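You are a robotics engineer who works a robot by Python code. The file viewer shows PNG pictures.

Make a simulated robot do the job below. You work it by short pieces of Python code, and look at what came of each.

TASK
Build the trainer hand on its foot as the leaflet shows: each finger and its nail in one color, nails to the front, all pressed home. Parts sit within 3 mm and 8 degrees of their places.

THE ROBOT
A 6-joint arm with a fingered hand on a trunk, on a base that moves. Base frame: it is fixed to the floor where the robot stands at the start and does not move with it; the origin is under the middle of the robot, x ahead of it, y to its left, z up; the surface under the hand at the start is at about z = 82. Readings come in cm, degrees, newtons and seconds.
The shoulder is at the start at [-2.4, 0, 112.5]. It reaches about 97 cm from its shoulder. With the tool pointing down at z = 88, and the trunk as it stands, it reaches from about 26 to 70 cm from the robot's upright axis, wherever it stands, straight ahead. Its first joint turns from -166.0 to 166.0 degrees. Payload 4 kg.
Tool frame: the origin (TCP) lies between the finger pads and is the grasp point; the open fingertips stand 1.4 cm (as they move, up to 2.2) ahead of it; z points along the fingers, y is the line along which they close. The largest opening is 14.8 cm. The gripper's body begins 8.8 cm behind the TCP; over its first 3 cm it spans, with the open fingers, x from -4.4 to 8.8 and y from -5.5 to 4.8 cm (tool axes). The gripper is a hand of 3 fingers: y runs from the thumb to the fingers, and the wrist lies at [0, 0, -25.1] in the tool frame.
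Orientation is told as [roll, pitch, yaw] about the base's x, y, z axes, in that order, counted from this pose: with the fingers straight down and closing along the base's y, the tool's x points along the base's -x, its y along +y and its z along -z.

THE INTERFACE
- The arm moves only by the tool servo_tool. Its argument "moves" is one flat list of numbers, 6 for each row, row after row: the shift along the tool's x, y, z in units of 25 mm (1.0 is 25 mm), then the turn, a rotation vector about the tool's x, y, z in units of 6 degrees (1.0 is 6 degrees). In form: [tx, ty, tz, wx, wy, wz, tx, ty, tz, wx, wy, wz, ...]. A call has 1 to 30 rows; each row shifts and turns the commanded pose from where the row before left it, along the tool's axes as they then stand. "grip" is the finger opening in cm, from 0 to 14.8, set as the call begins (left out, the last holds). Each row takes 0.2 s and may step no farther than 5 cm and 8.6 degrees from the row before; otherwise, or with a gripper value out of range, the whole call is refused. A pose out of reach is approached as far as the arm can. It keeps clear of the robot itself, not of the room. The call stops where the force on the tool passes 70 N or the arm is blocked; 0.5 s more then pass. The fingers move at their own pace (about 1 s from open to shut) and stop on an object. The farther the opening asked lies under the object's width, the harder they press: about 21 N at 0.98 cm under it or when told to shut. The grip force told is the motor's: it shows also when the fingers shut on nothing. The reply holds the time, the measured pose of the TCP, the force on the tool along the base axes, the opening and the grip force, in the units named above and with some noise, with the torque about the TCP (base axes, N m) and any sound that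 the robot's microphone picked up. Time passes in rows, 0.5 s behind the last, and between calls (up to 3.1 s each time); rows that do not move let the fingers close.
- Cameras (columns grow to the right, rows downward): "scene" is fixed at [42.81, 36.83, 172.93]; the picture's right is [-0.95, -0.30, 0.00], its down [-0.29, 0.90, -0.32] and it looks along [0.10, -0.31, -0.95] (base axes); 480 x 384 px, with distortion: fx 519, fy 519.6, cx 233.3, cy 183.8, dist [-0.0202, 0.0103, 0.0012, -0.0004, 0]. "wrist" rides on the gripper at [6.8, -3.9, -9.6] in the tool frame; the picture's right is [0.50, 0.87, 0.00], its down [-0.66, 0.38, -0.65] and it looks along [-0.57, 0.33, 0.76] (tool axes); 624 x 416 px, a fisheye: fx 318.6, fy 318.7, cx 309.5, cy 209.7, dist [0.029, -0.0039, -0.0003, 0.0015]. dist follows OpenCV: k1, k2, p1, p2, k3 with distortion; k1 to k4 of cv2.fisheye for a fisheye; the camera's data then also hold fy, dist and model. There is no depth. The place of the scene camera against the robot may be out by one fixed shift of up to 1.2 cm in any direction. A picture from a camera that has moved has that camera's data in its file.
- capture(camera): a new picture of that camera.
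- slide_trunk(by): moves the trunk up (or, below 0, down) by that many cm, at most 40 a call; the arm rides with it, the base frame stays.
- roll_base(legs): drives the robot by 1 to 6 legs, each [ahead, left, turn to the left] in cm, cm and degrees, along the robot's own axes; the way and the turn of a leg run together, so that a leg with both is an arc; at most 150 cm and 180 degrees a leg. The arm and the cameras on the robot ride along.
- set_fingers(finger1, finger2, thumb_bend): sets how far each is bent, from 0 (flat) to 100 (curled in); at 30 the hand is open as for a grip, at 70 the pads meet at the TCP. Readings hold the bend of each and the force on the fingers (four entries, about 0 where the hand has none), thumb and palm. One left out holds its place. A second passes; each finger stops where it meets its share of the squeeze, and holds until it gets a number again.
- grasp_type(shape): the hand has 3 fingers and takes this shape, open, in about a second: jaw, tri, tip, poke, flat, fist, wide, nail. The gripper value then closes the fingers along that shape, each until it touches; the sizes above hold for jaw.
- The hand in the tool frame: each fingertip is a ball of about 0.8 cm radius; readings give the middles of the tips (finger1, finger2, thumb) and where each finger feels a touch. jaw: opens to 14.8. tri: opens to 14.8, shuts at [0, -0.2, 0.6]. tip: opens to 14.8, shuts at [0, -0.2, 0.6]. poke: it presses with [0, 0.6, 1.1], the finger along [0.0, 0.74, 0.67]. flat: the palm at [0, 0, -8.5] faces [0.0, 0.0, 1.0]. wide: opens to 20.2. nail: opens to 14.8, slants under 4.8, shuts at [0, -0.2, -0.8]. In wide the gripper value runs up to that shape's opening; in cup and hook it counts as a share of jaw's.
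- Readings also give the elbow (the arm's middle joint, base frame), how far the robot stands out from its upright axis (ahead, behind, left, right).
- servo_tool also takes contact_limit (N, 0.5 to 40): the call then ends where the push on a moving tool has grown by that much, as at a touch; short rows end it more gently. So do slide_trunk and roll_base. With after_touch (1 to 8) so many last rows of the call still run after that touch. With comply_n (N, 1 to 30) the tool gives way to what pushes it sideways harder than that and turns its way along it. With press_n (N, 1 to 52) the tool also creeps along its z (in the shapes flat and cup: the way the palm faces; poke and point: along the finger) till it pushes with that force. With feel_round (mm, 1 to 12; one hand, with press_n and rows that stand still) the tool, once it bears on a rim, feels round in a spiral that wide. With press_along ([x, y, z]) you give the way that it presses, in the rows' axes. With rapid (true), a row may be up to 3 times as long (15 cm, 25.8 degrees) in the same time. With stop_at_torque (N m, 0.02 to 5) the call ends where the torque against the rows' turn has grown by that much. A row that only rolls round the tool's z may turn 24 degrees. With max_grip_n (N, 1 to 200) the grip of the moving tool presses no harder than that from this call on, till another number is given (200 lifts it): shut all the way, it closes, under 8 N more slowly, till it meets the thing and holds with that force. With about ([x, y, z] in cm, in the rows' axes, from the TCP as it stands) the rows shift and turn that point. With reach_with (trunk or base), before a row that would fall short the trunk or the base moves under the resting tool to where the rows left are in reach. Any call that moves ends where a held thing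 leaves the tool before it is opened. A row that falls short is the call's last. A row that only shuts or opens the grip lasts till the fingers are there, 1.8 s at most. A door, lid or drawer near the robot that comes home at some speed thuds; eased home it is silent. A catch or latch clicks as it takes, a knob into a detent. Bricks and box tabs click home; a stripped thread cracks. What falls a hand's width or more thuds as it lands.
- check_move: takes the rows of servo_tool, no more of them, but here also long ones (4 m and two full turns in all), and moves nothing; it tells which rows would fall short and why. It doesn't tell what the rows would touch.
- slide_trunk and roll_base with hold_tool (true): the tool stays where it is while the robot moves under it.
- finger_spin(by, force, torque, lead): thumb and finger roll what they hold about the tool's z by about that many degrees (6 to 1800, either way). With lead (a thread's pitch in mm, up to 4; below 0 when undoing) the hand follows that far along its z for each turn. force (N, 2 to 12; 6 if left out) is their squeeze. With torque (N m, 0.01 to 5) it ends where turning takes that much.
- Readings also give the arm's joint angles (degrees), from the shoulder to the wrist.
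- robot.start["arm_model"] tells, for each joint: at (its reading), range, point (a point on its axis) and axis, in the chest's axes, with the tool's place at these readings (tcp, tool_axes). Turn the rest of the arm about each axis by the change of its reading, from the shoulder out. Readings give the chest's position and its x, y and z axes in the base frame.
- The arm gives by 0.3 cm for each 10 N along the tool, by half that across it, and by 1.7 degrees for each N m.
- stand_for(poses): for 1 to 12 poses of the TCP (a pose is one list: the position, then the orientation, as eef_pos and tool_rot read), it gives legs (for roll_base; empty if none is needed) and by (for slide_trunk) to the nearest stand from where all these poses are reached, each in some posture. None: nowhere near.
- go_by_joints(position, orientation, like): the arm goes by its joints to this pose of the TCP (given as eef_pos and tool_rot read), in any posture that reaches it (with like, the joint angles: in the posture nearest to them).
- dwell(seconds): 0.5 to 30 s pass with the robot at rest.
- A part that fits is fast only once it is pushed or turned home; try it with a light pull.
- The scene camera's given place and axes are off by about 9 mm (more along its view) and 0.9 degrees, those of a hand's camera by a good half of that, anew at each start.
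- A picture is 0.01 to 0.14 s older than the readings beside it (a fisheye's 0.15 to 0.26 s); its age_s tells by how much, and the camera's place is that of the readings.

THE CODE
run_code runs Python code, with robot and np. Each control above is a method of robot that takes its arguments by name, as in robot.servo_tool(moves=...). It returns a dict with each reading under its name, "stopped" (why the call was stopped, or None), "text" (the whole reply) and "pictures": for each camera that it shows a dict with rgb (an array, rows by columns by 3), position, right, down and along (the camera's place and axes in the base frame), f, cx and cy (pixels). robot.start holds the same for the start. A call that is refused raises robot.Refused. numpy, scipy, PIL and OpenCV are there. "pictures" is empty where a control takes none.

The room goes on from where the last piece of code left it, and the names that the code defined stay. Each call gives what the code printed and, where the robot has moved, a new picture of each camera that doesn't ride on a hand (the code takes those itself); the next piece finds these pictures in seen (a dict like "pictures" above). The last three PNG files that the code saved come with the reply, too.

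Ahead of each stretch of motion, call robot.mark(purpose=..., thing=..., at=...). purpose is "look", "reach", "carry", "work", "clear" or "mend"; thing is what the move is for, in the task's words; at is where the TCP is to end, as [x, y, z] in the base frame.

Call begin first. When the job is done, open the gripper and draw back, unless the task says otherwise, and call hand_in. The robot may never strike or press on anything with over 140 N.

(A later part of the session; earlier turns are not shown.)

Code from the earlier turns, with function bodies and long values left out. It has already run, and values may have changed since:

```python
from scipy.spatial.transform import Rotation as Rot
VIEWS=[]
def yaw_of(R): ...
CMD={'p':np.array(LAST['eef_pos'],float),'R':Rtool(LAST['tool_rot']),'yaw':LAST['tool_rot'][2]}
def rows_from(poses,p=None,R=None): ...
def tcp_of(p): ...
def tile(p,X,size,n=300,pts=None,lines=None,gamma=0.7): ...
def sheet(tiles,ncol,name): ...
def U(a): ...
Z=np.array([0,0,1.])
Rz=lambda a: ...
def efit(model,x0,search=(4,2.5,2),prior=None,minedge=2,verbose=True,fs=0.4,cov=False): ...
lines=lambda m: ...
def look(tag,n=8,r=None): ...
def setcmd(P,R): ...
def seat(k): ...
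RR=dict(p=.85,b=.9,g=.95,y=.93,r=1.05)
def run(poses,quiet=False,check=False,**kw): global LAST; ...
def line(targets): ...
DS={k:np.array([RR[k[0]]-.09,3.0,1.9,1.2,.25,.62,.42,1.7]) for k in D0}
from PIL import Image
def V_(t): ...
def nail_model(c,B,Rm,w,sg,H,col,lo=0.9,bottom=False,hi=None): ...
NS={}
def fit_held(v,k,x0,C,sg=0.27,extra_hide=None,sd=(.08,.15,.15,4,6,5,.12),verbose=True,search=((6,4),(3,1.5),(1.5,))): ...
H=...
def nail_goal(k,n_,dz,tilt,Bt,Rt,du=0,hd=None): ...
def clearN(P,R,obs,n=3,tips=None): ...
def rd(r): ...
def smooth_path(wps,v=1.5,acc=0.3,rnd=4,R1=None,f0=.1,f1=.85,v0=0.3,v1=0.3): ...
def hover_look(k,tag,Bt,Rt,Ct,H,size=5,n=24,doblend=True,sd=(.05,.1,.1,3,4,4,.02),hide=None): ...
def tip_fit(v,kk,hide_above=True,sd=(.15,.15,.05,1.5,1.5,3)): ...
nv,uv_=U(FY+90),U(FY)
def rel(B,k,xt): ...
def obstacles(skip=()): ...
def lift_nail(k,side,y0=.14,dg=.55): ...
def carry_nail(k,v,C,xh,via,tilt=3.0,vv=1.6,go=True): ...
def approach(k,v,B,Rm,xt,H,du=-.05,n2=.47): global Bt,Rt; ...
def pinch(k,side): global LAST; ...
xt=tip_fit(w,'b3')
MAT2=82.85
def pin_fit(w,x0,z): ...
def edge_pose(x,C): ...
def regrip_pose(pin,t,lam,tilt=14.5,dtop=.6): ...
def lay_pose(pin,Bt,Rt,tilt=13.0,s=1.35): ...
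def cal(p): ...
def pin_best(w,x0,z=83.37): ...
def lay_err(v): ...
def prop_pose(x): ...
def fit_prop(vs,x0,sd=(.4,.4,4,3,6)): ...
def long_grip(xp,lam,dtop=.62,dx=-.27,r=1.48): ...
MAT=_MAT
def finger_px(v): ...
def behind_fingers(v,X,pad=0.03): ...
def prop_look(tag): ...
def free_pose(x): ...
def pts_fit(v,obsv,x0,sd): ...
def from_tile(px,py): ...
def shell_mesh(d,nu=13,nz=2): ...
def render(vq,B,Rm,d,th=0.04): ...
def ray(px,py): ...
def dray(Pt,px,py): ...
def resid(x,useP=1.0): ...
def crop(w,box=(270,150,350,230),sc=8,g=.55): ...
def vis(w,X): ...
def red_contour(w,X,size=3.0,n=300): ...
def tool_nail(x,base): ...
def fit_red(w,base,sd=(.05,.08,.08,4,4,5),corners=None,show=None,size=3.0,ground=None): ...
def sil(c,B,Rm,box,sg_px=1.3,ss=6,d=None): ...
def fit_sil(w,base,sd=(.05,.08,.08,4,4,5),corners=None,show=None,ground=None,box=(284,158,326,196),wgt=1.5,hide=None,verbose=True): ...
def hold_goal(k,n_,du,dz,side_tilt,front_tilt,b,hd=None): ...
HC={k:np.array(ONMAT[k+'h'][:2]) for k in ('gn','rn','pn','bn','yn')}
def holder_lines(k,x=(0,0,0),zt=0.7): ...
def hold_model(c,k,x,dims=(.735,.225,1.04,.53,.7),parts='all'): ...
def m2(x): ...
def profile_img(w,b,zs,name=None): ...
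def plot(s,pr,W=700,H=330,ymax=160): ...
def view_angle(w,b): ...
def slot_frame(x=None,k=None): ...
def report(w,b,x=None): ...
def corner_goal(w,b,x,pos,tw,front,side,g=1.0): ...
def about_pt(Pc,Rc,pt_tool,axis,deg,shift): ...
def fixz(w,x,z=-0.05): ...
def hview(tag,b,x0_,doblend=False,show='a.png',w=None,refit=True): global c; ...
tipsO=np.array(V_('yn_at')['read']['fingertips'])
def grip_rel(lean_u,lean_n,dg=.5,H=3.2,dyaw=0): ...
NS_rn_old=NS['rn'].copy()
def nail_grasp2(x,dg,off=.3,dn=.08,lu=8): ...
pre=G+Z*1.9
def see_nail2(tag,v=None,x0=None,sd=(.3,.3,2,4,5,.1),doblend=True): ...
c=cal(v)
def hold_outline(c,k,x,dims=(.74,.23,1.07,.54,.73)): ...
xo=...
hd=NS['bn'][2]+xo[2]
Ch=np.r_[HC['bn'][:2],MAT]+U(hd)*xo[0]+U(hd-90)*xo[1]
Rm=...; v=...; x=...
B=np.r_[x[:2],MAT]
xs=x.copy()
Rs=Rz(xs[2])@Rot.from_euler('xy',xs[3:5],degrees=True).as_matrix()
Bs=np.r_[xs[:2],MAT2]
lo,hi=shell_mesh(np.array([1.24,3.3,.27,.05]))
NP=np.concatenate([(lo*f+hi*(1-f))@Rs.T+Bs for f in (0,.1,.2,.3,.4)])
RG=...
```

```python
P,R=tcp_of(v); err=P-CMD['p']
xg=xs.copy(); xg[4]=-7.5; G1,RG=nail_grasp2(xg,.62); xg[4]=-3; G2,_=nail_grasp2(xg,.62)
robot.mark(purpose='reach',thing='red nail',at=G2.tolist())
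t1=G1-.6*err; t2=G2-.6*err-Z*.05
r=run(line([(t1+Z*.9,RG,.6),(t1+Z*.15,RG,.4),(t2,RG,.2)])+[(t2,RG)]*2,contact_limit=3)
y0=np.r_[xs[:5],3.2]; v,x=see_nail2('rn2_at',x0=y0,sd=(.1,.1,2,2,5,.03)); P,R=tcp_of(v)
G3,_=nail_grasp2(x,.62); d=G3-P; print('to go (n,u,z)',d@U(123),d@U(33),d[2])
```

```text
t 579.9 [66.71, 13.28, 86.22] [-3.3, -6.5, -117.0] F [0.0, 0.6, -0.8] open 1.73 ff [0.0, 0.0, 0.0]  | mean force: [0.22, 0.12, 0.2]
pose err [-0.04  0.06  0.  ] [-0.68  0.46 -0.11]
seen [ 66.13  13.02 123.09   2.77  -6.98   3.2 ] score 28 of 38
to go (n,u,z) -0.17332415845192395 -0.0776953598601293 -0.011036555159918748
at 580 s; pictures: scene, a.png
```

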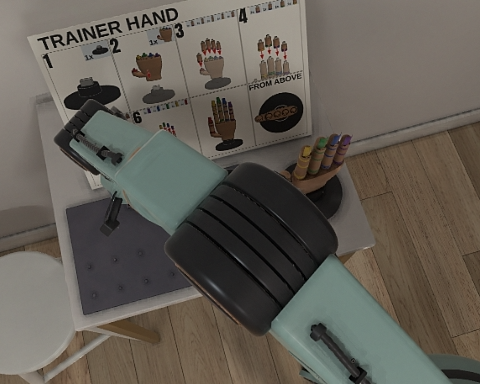

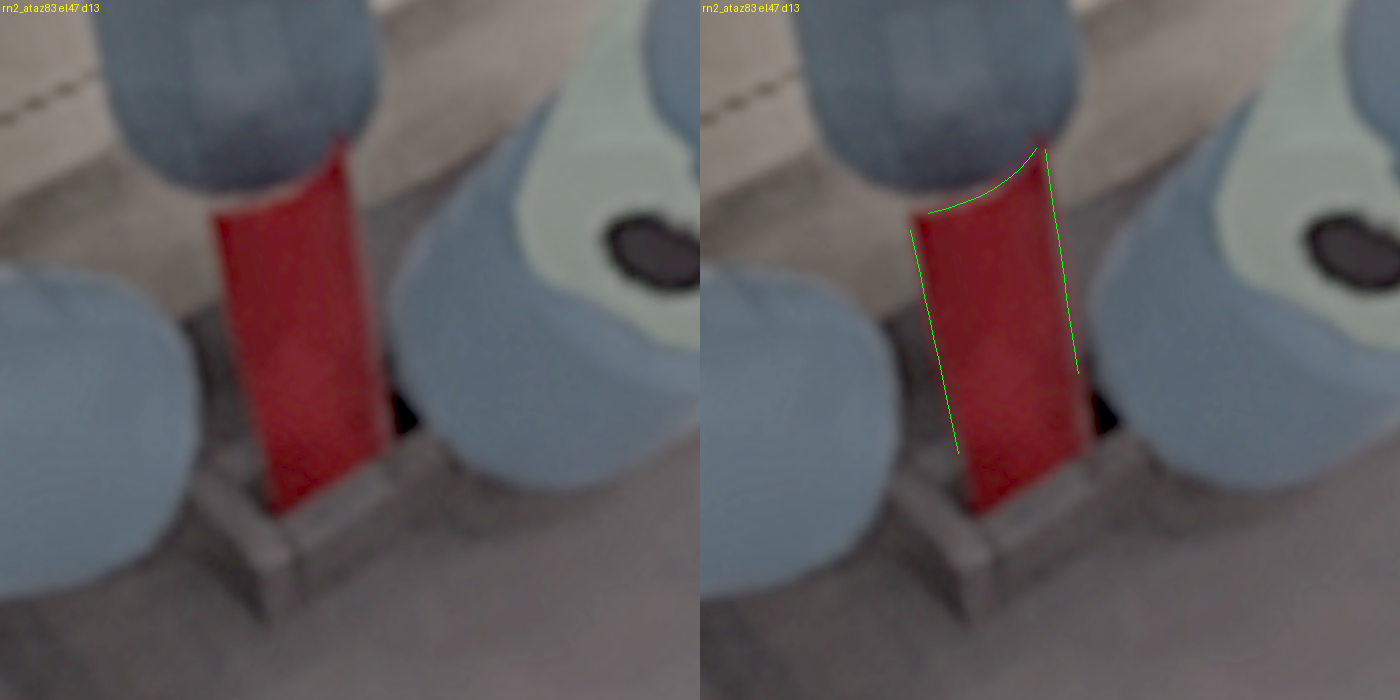

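```python
bx=(262,140,352,250)
sheet([crop(V_(t),bx,5) for t in ('rn_at','gn_at','yn_at','rn2_at','rn_grip','gn_grip','yn_grip','yn_lift')],4,'a.png')
for t,xx_ in (('rn_at',NS_rn_old),('gn_at',NS['gn']),('yn_at',NS['yn']),('rn2_at',x)):
    P,R=tcp_of(V_(t)); Rm=Rz(xx_[2])@Rot.from_euler('xy',xx_[3:5],degrees=True).as_matrix(); print(t,'top in tool',(np.r_[xx_[:2],MAT]+Rm@[0,0,xx_[7]]-P)@R)
```

```text
rn_at top in tool [-0.42 -0.39  0.17]
gn_at top in tool [-0.31 -0.06  0.11]
yn_at top in tool [-0.14 -0.15 -0.23]
rn2_at top in tool [-0.51  0.03 -0.03]
at 580 s; pictures: a.png
```

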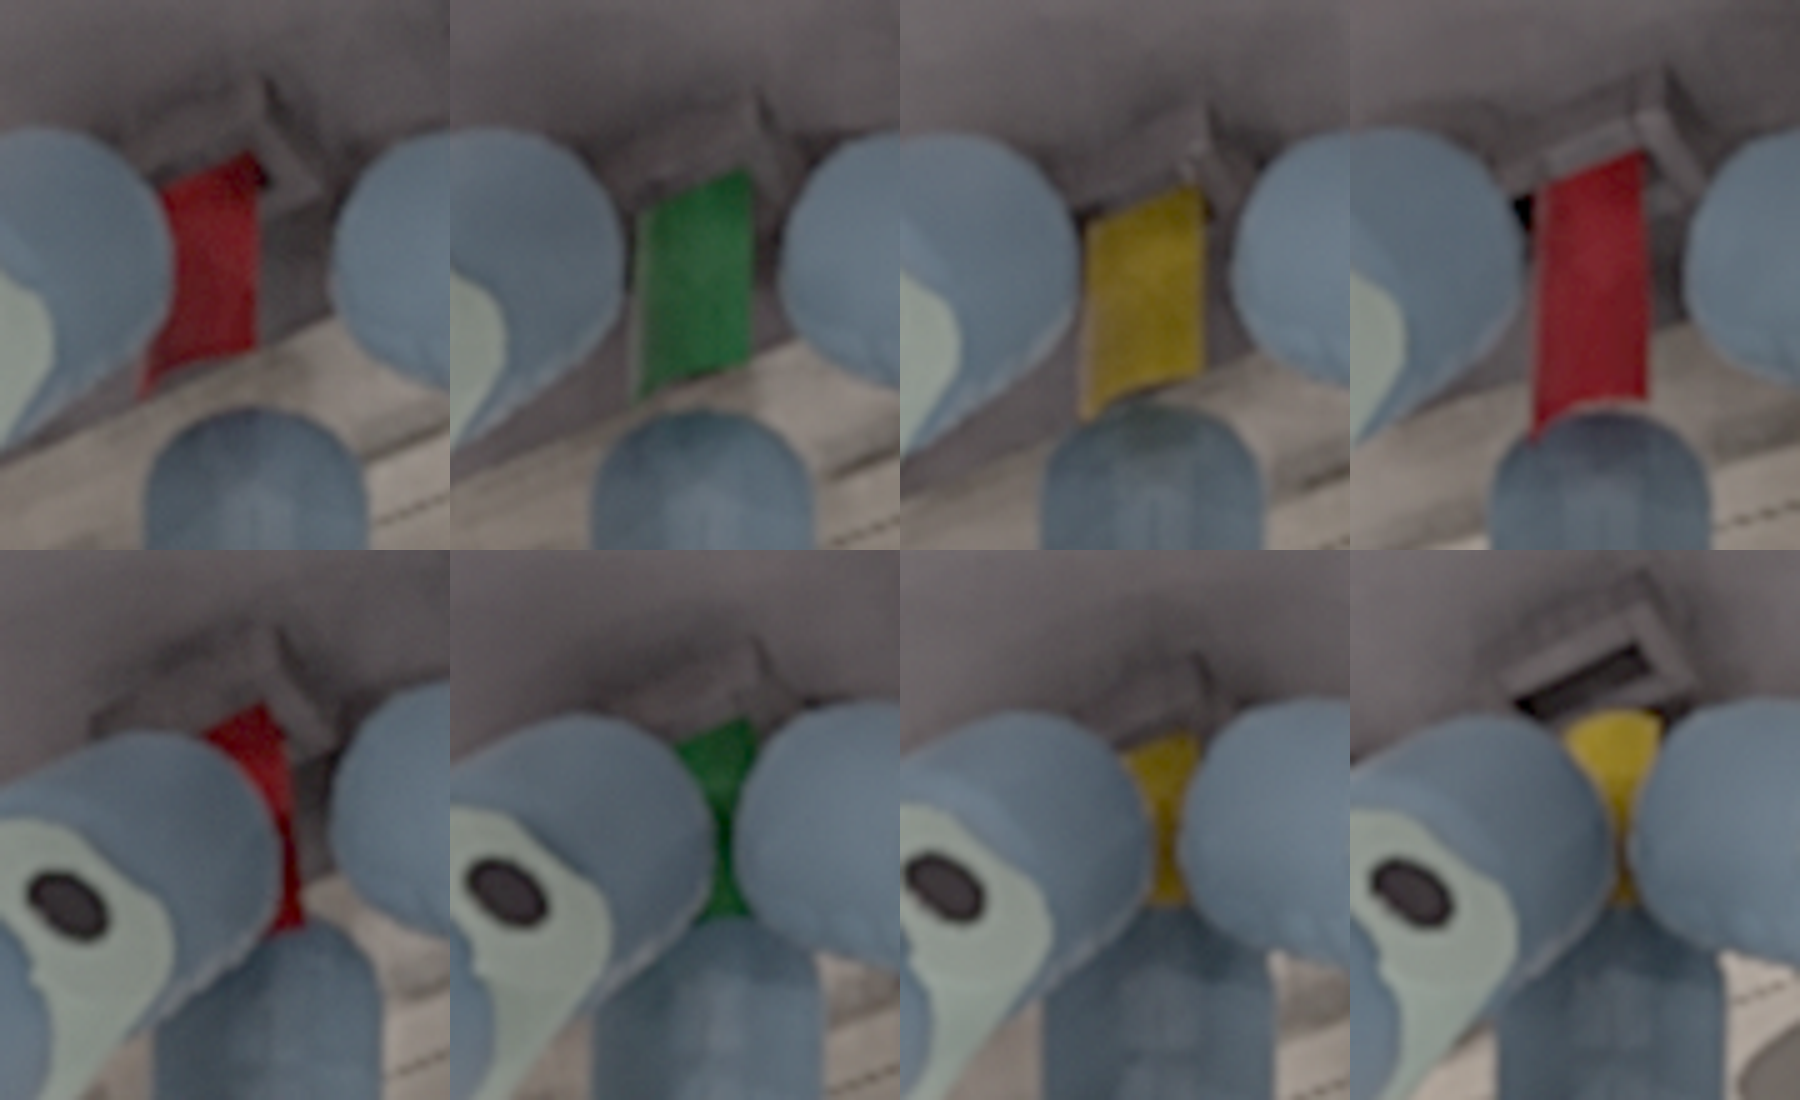

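```python
NS['rn']=x.copy(); pinch('rn',1)
w=V_('rn_grip'); sheet([crop(V_(t),bx,6) for t in ('gn_grip','yn_grip','rn_grip')],3,'a.png')
```

```text
t 581.2 bend [68.0, 69.0, 69.0] ff [0.2, 0.2, 0.3] tips [[0.99, 0.54, 0.6], [-0.84, 0.55, 0.62], [-0.05, -1.1, 0.58]] touch None [-0.03, 0.2, 0.09] None
t 582.0 bend [68.0, 69.0, 70.0] ff [0.0, 2.3, 2.3] tips [[0.99, 0.54, 0.6], [-0.81, 0.49, 0.57], [0.0, -0.86, 0.67]] touch [-, [-0.46, -0.04, 0.64], [-0.32, -0.28, 0.74]] [-0.14, 0.09, 0.66] None
[66.67 13.25 86.28]
at 582 s; pictures: scene, b.png, a.png
```

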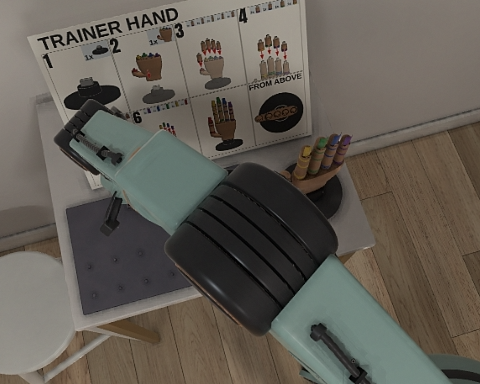

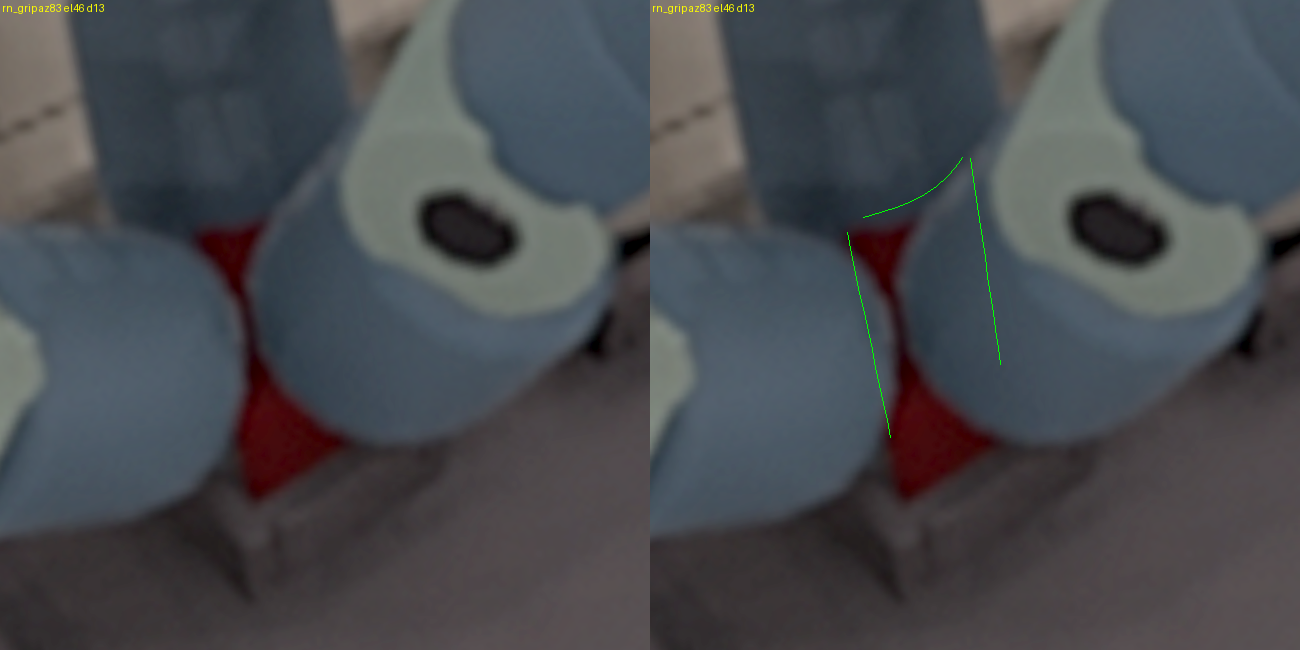

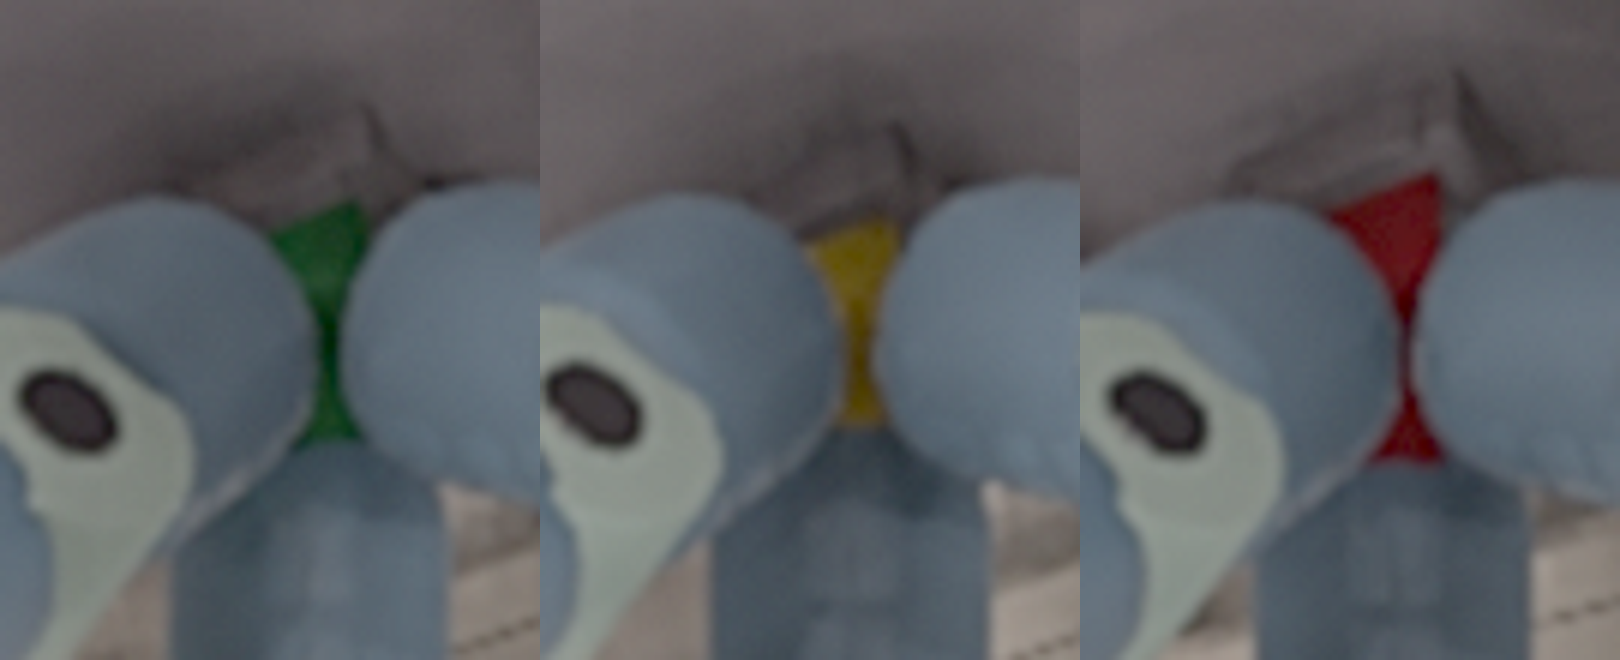

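```python
v,C,xh=lift_nail('rn',1,dg=.68)
sheet([crop(V_(t),bx,6) for t in ('gn_lift','yn_lift','rn_lift')],3,'b.png')
```

```text
t 583.7 bend [68.0, 69.0, 70.0] ff [0.0, 2.2, 2.2] tips [[0.99, 0.54, 0.6], [-0.83, 0.41, 0.64], [-0.04, -0.82, 0.73]] touch [-, [-0.51, -0.1, 0.66], [-0.28, -0.39, 0.66]] [0.03, 0.01, 0.12] None
[66.32 13.06 87.3 ]
rn held [  0.04   0.16   0.78 122.29   2.95  -0.64   3.2 ] B [66.36 13.07 84.88] score 29/35
at 584 s; pictures: scene, a.png, b.png
```

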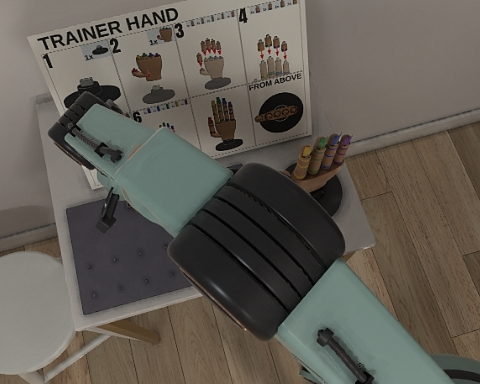

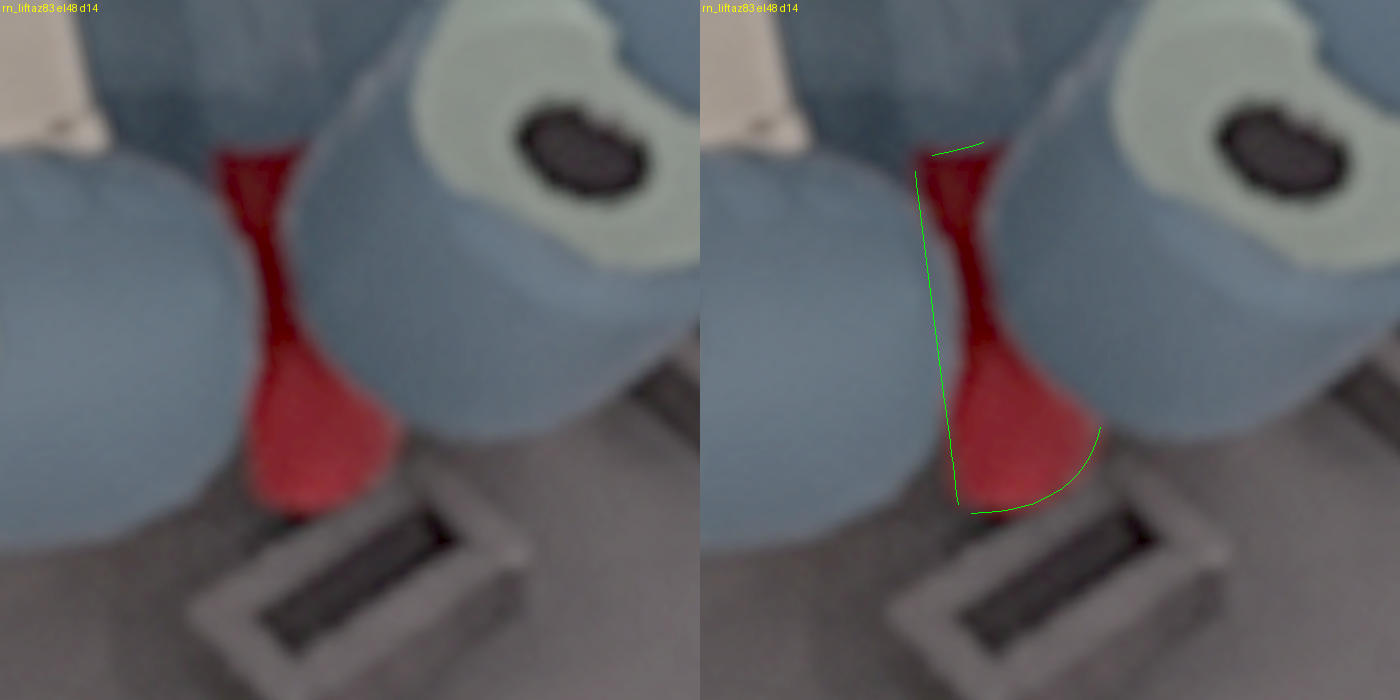

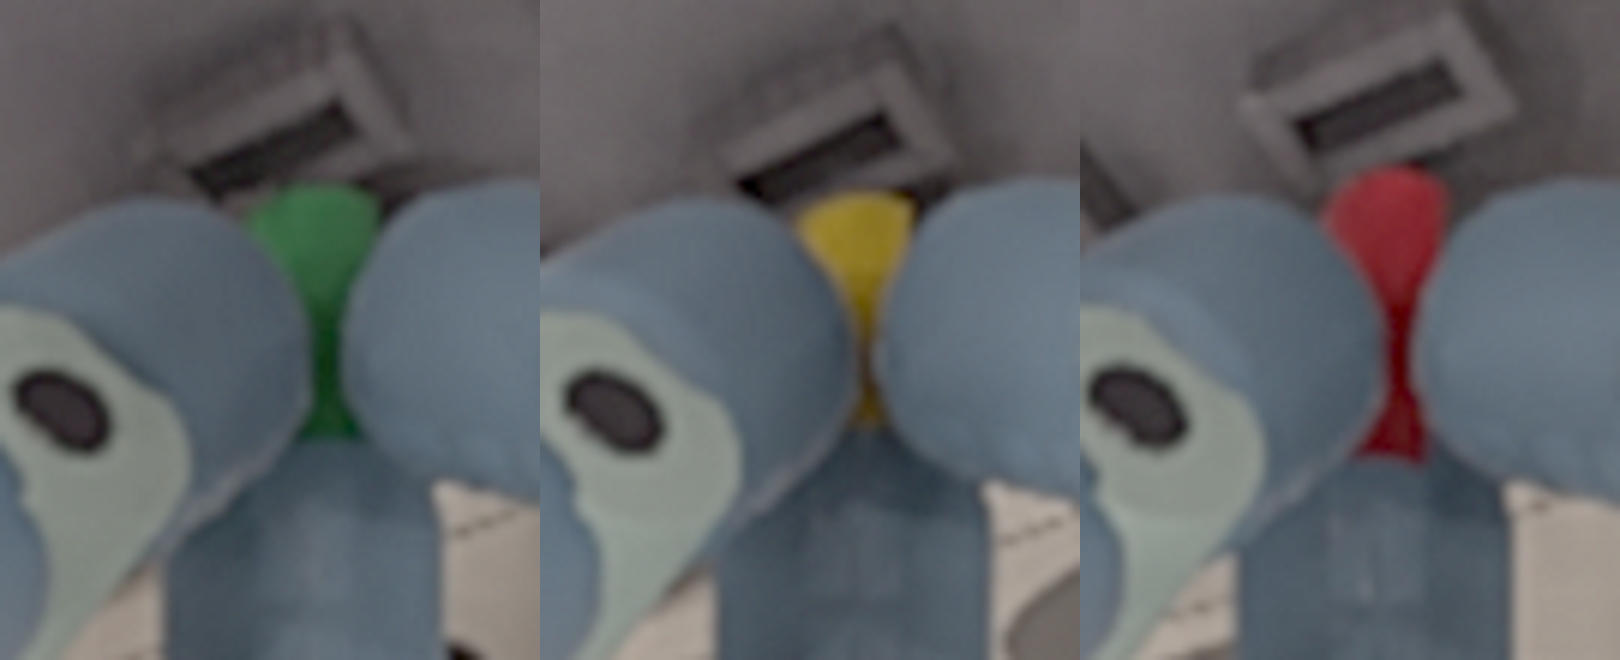

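```python
v=look('rn_lift',48); T_=[]
for h0 in (110,116,122):
    xx_,B,Rm,Ls=fit_held(v,'rn',[0.04,.16,.76,h0,3,-.6,3.2],C,sd=(.06,.15,.12,.5,6,6,.03)); T_.append(tile(v,C-Z*.9,3.2,600,lines=Ls,gamma=.5))
xx_,B,Rm,Ls=fit_held(v,'rn',[0.04,.16,.76,116,3,-.6,3.2],C,sd=(.06,.15,.12,10,6,6,.03))
sheet(T_,3,'a.png')
for t,k_,dg_ in (('gn_lift','gn',.5),('yn_lift','yn',.5)):
    w=V_(t); P,R=tcp_of(w); Cw=P+R@np.mean([q_ for q_ in w['read']['touch'] if q_],0)
    fit_held(w,k_,[0,.14,dg_,118,0,0,NS[k_][7]],Cw,sd=(.06,.15,.12,10,6,6,.03)); print(yaw_of(R),'in place yaw',[ (u['tag'],yaw_of(tcp_of(u)[1]).round(1)) for u in VIEWS if u['tag']==k_+'_in2'])
```

```text
rn held [  0.03   0.13   0.72 110.11   2.86  -0.42   3.2 ] B [66.33 13.04 84.81] score 23/29
rn held [  0.04   0.14   0.75 116.1    2.98  -0.48   3.2 ] B [66.34 13.04 84.84] score 25/30
rn held [  0.05   0.15   0.79 122.02   2.82  -1.07   3.2 ] B [66.35 13.07 84.88] score 28/33
rn held [  0.05   0.15   0.8  122.31   2.67  -1.4    3.2 ] B [66.35 13.08 84.9 ] score 26/31
gn held [  0.03   0.18   0.58 111.67  -2.61   2.76   3.04] B [56.44  6.65 84.83] score 17/24
[   0.16   -0.16 -116.51] in place yaw [('gn_in2', array([  -1.4,   -2.6, -106.2]))]
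yn held [  0.01   0.08   0.52 121.33  -1.73   7.28   3.09] B [69.88 15.34 84.82] score 17/24
[   0.15   -0.07 -116.65] in place yaw [('yn_in2', array([  -3.7,    0.6, -107. ]))]
at 584 s; pictures: a.png
```

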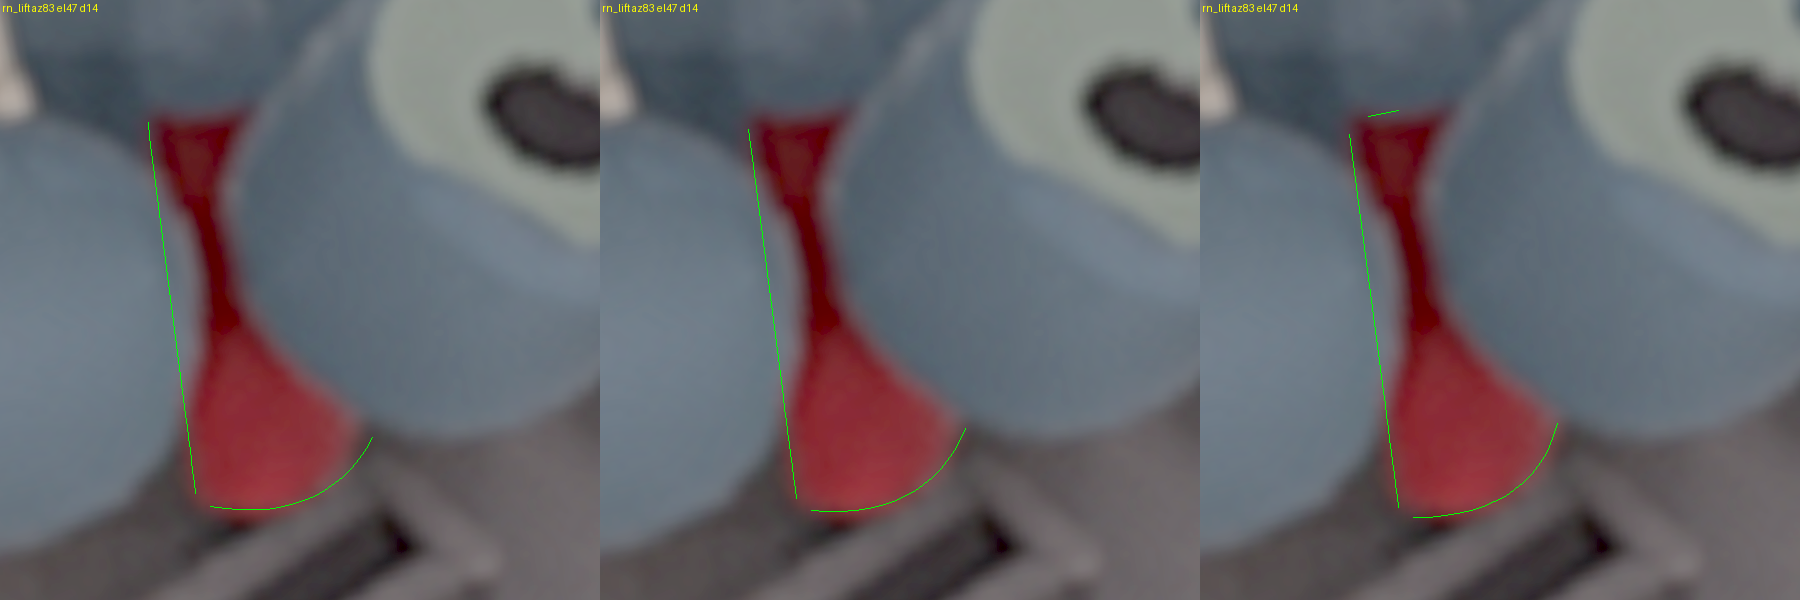

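```python
xh,B,Rm,Ls=fit_held(v,'rn',[0.04,.16,.77,120,2.8,-.8,3.2],C,sd=(.06,.15,.12,.3,6,6,.03))
via=lambda p,Pv:[p+Z*3+(Pv-p)*np.array([.08,.08,0]),Pv+uv_*5+nv*1+Z*1.2]
Bt,Rt,Ct=carry_nail('rn',v,C,xh,via,tilt=3.5,vv=1.6,go=False)
Pv,Rv=nail_goal('r',0.65,0.45,3.5,Bt,Rt); poses=smooth_path(via(CMD['p'],Pv)+[Pv],v=1.6,acc=.25,rnd=5,R1=Rv)
print(robot.check_move(moves=rows_from(poses))['text'], Pv, yaw_of(Rv))
print([ (clearN(q,Q,obstacles(),1)[0]) for q,Q in poses[::2]])
```

```text
rn held [  0.04   0.14   0.77 120.02   2.97  -0.63   3.2 ] B [66.35 13.05 84.86] score 28/34
home [44.71  8.05 99.43] [   1.25   -6.14 -107.05] [('Tr', 0.01), ('Fr', 0.45), ('Fy', 0.52), ('Ty', 0.83), ('Ny2', 1.02)]
23 ('Fy', 0.38) nail clearance [6.31 5.24 4.24 3.27 2.29 1.3  0.71 0.54 0.45]
every row is in reach
fingertips at the last pose, as now bent (base frame): [[45.4, 8.9, 100.8], [44.7, 7.2, 101.0], [43.7, 8.4, 100.8]] [ 44.56   8.22 101.58] [   1.25   -6.14 -107.05]
[('bnh', 2.89), ('bnh', 4.18), ('bnh', 5.96), ('pnh', 7.94), ('rnh', 9.91), ('Fr', 8.93), ('Fr', 7.69), ('Fr', 6.27), ('Tr', 5.01), ('Fy', 2.65), ('Fy', 1.06), ('Fy', 0.38)]
at 584 s; pictures: scene
```

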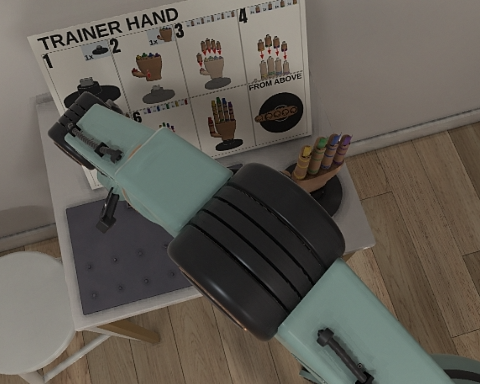

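```python
Ph,Rh=nail_goal('r',0.42,-1.7,3.5,Bt,Rt); Pv,Rv=nail_goal('r',0.6,0.45,3.5,Bt,Rt,du=.3)
poses=smooth_path(via(CMD['p'],Pv)+[Pv],v=1.6,acc=.22,rnd=5,R1=Rv,v1=.2)
print(len(poses),min((clearN(q,Q,obstacles(),1)[0] for q,Q in poses),key=lambda t:t[1]))
robot.mark(purpose='carry',thing='red nail',at=Ph.tolist())
r=run(poses+[poses[-1]]*2,check=True); rd(r)
H=3.2; v,B,Rm=hover_look('rn','rn_hover',Bt,Rt,Ct,H); xt=tip_fit(v,'r3'); print(xt,rel(B,'r',xt))
Image.fromarray(crop(v,(130,20,490,380),3,.7)).save('b.png')
```

```text
24 ('Fy', 0.65)
t 589.0 [44.83, 8.37, 101.52] [1.2, -5.7, -107.3] F [0.0, 0.1, 0.1] open 0.3 ff [0.0, 2.3, 2.2]  | mean force: [-0.03, 0.1, -0.27] | touch: [-, [-0.51, -0.08, 0.5], [-0.33, -0.4, 0.78]]
t 589.0 bend [68.0, 69.0, 70.0] ff [0.0, 2.3, 2.2] tips [[0.99, 0.54, 0.6], [-0.85, 0.54, 0.58], [-0.04, -0.82, 0.73]] touch [-, [-0.51, -0.08, 0.5], [-0.33, -0.4, 0.78]] [-0.03, 0.1, -0.27] None
pose err [ 0.03 -0.03 -0.12] [0.16 0.49 0.28]
rn held [  0.06   0.13   0.8  131.53   0.67   3.91   3.2 ] B [44.71  7.88 98.44] score 27/34
in tool [-0.19 -0.05  3.05] was [-0.12 -0.06  3.08]
Traceback (most recent call last):
  File "code348", line 6, in <module>
    H=3.2; v,B,Rm=hover_look('rn','rn_hover',Bt,Rt,Ct,H); xt=tip_fit(v,'r3'); print(xt,rel(B,'r',xt))
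                  ~~~~~~~~~~^^^^^^^^^^^^^^^^^^^^^^^^^^^^
  File "code224", line 8, in hover_look
    sheet([tile(v,s-Z*.2,size,750,gamma=.6),tile(v,s-Z*.2,size,750,gamma=.6,lines=Ls+lines(dist_model(c,B0,Rm3,DS[kk],k[0],False))+extra_lines(B0,Rm3,DS[kk]))],2,'a.png')
                                                                                           ~~~~~~~~~~^^^^^^^^^^^^^^^^^^^^^^^^^^^^
  File "code90", line 7, in dist_model
    o+=[(v,l,mid,'skin',1.0) for l in sil(v,B,ax,r,r,0.6,hs-.1,6)]
                                      ~~~^^^^^^^^^^^^^^^^^^^^^^^^
TypeError: sil() takes from 4 to 7 positional arguments but 8 were given
at 589 s; pictures: scene
```

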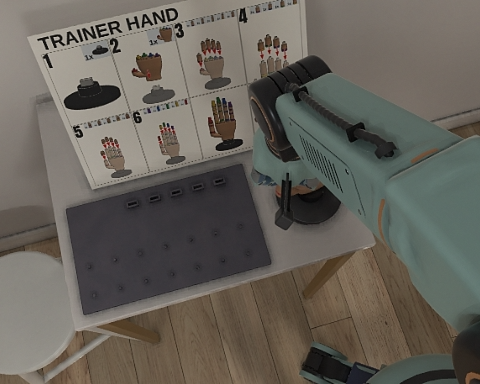

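```python
import linecache, ast
srcs={k:''.join(e[2]) for k,e in linecache.cache.items() if k.startswith('code') and len(e)>2}
num=lambda k:int(k[4:])
ks=sorted(srcs,key=num); print(len(ks),ks[-3:])
first=min(num(k) for k in ks if 'rn_hold0' in srcs[k]); print(first)
defs={}; 
for k in ks:
    try: tr=ast.parse(srcs[k])
    except Exception: continue
    for nd in tr.body:
        if isinstance(nd,ast.FunctionDef): defs.setdefault(nd.name,[]).append((num(k),nd,k))
newnames=set()
for k in ks:
    if num(k)>=first:
        for nd in ast.parse(srcs[k]).body:
            if isinstance(nd,ast.FunctionDef): newnames.add(nd.name)
            else: newnames|={n.id for n in ast.walk(nd) if isinstance(n,ast.Name) and isinstance(n.ctx,ast.Store)}
print('functions overwritten',[n for n in newnames if n in defs and defs[n][0][0]<first])
import dis,types
used={}
for n,f in list(globals().items()):
    if isinstance(f,types.FunctionType) and f.__code__.co_filename.startswith('code') and num(f.__code__.co_filename)<first:
        st=[f.__code__]
        while st:
            co=st.pop(); st+=[q for q in co.co_consts if isinstance(q,types.CodeType)]
            for ins in dis.get_instructions(co):
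                if ins.opname=='LOAD_GLOBAL' and ins.argval in newnames: used.setdefault(ins.argval,set()).add(n)
print(used)
```

```text
350 ['code347', 'code348', 'code349']
308
functions overwritten ['ray', 'sil', 'crop']
{'ray': {'onz', 'tri', 'ray_tool'}, 'R0': {'Rtool', 'scan_heading', 'yaw_of', 'fit_held_dist2', 'fit_held_dist'}, 'LAST': {'lift_check', 'tactile', 'clearN', 'high_leg', 'carry', 'carry_dist', 'actual', 'touchW', 'look', 'low_leg', 'pullcheck', 'lightpull', 'pull', 'grip_dist'}, 'P': {'tool_for'}, 'sil': {'dist_model', 'ring_pos', 'seg_model', 'seg_lines'}, 'Rt': {'approach', 'push_in', 'lowest'}, 'Bt': {'approach', 'push_in', 'lowest'}, 'Ct': {'approach', 'push_in'}, 'R': {'f2_at'}, 'DR': {'long_grip', 'lay_pose', 'fit_prop', 'edge_pose', 'lay_err', 'prop_look', 'fit_edge'}, 'vq': {'from_tile'}, 'c': {'from_tile'}}
at 589 s; pictures: none, as the robot has not moved
```

```python
sil_nail=sil
for n in ('ray','sil'):
    nm,nd,k_=[d for d in defs[n] if d[0]<first][-1]; exec(compile(ast.Module([nd],[]),k_,'exec'),globals())
v,B,Rm=hover_look('rn','rn_hover',Bt,Rt,Ct,H,doblend=False); xt=tip_fit(v,'r3'); print(xt,rel(B,'r',xt))
Image.fromarray(crop(v,(130,20,490,380),3,.7)).save('b.png')
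s_=seat('r'); 
sheet([tile(V_(t),seat(t[0])-Z*.3,4.2,600,gamma=.55) for t in ('gn_hover','yn_hover','rn_hover') if any(u['tag']==t for u in VIEWS)],3,'c.png')
print([u['tag'] for u in VIEWS if u['tag'][:2] in ('gn','yn')],DS['r3'],DS['y3'],DS['g3'],RR)
```

```text
rn held [  0.06   0.13   0.8  131.15   0.75   3.63   3.2 ] B [44.7   7.89 98.45] score 26/33
in tool [-0.18 -0.06  3.05] was [-0.12 -0.06  3.08]
[ 0.04 -0.21 -0.01 -0.25] [0.73 0.37 0.37]
['gn_pre', 'gn_pre', 'gn_at', 'gn_grip', 'gn_grip', 'gn_l0', 'gn_l1', 'gn_l2', 'gn_lift', 'gn_hover', 'gn_in', 'gn_in2', 'gn_press', 'gn_pull', 'gn_done', 'yn_pre', 'yn_at', 'yn_at2', 'yn_grip', 'yn_lift', 'yn_hover', 'yn_in', 'yn_in2', 'yn_press', 'yn_pull', 'yn_done'] [1.02 3.03 1.86 1.2  0.2  0.63 0.42 1.61] [0.83 2.97 1.84 1.2  0.22 0.63 0.42 1.61] [0.87 3.01 1.85 1.2  0.2  0.63 0.42 1.62] {'p': 0.85, 'b': 0.9, 'g': 0.95, 'y': 0.93, 'r': 1.05}
at 589 s; pictures: a.png, b.png, c.png
```

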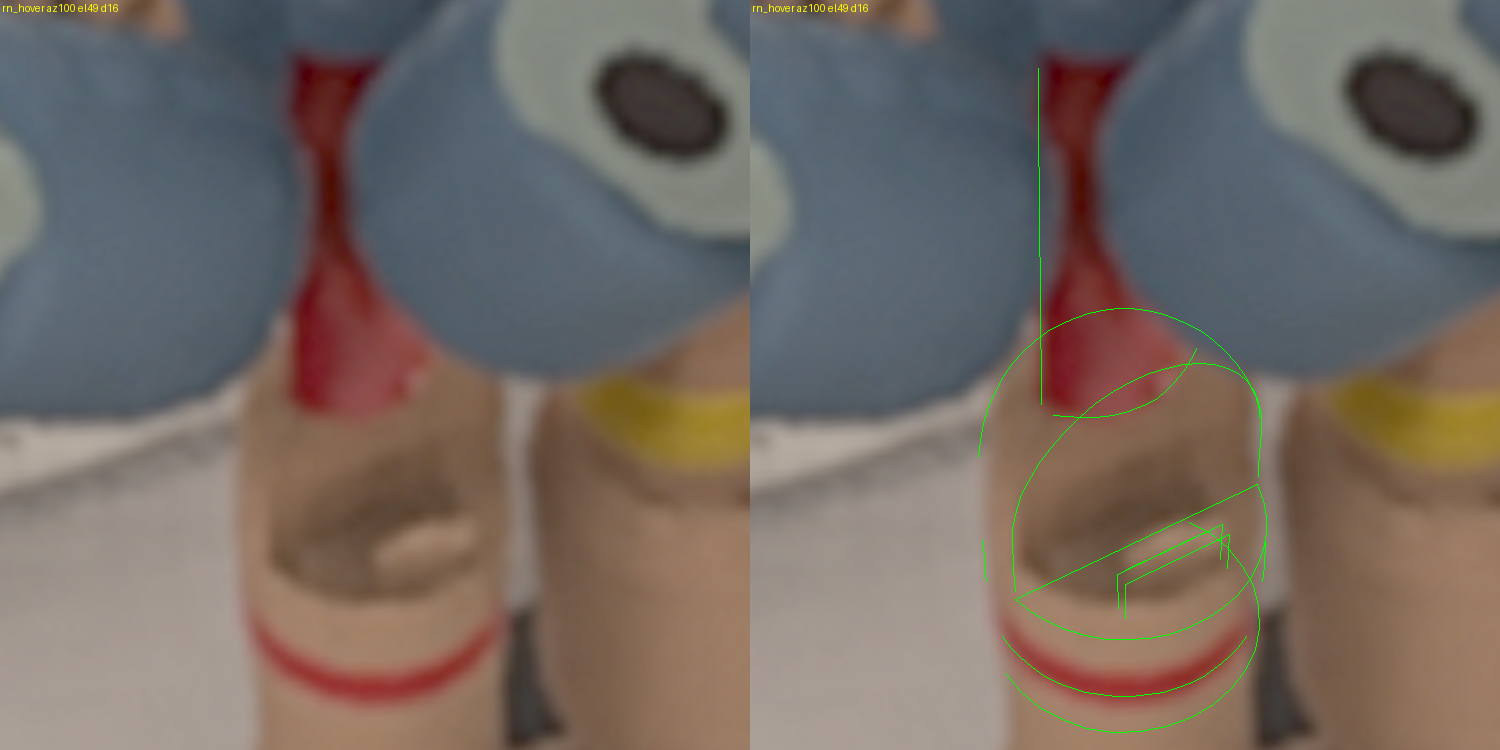

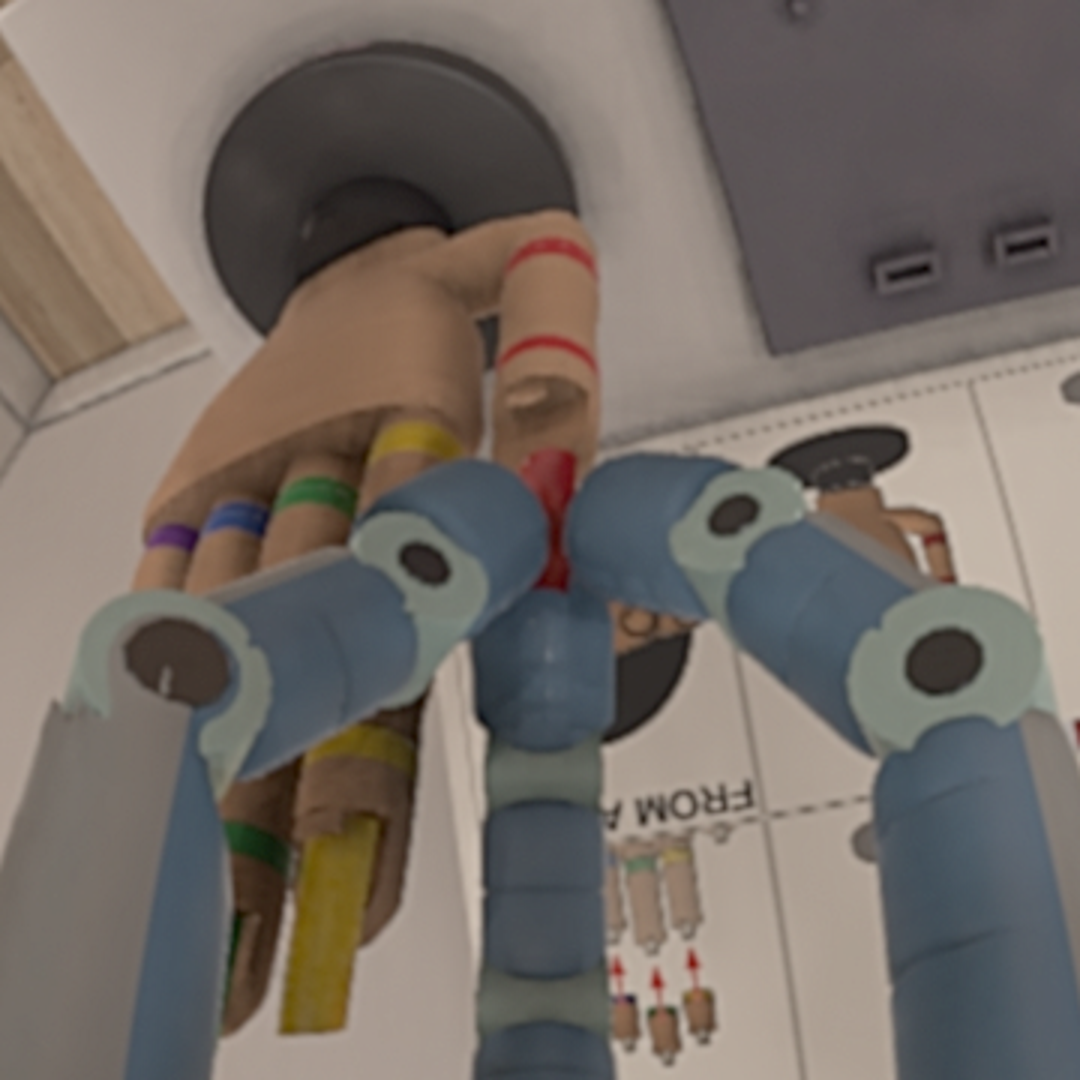

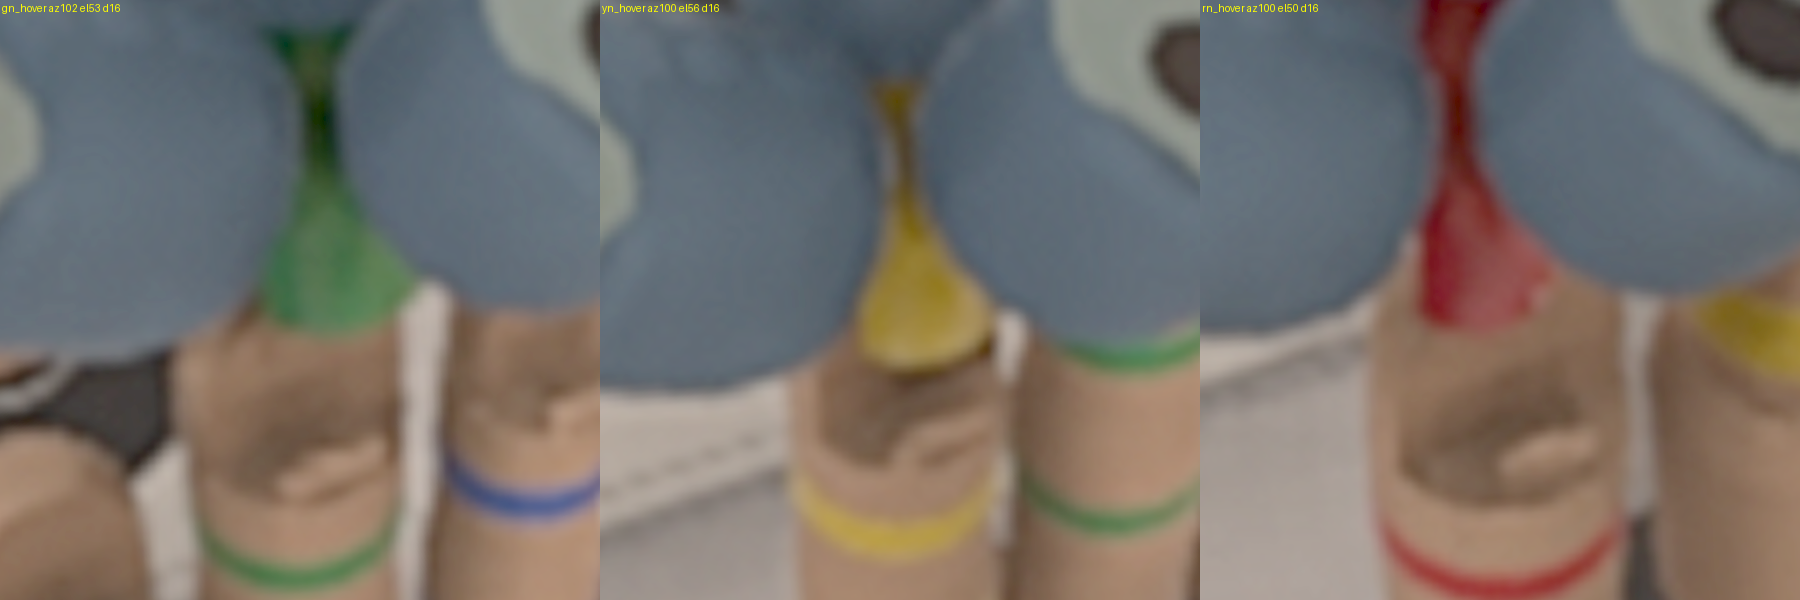

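```python
v,B,Rm,xt=approach('rn',v,B,Rm,xt,H,du=-.03,n2=.47)
sheet([tile(V_(t),seat(t[0])-Z*.8,3.6,600,gamma=.55) for t in ('gn_in','yn_in','rn_in')],3,'b.png')
for t in ('gn_in','yn_in','rn_in'): print(t,V_(t)['read']['finger forces'],tcp_of(V_(t))[0]-seat(t[0]))
```

```text
t 590.8 bend [68.0, 69.0, 70.0] ff [0.1, 2.2, 2.2] tips [[0.99, 0.54, 0.6], [-0.85, 0.54, 0.58], [-0.04, -0.82, 0.73]] touch [-, [-0.45, -0.09, 0.67], [-0.27, -0.41, 0.7]] [-0.04, 0.04, 0.07] None
pose err [ 0.02 -0.02 -0.15] [0.17 0.33 0.09]
rn held [  0.05   0.13   0.78 131.79   0.18   3.63   3.2 ] B [44.6   7.44 97.1 ] score 25/35
in tool [-0.16 -0.05  3.06] was [-0.18 -0.06  3.05]
[ 0.09 -0.16 -0.02  0.37] [ 0.46 -0.07 -0.97]
gn_in [0.1, 2.2, 0.1, 0.0, 2.1, 0.0] [-0.14  0.59  2.18]
yn_in [0.1, 2.8, 0.0, 0.0, 2.9, 0.0] [0.04 0.49 2.41]
rn_in [0.1, 2.2, 0.0, 0.1, 2.2, 0.1] [-0.14  0.58  2.05]
at 591 s; pictures: scene, a.png, b.png
```

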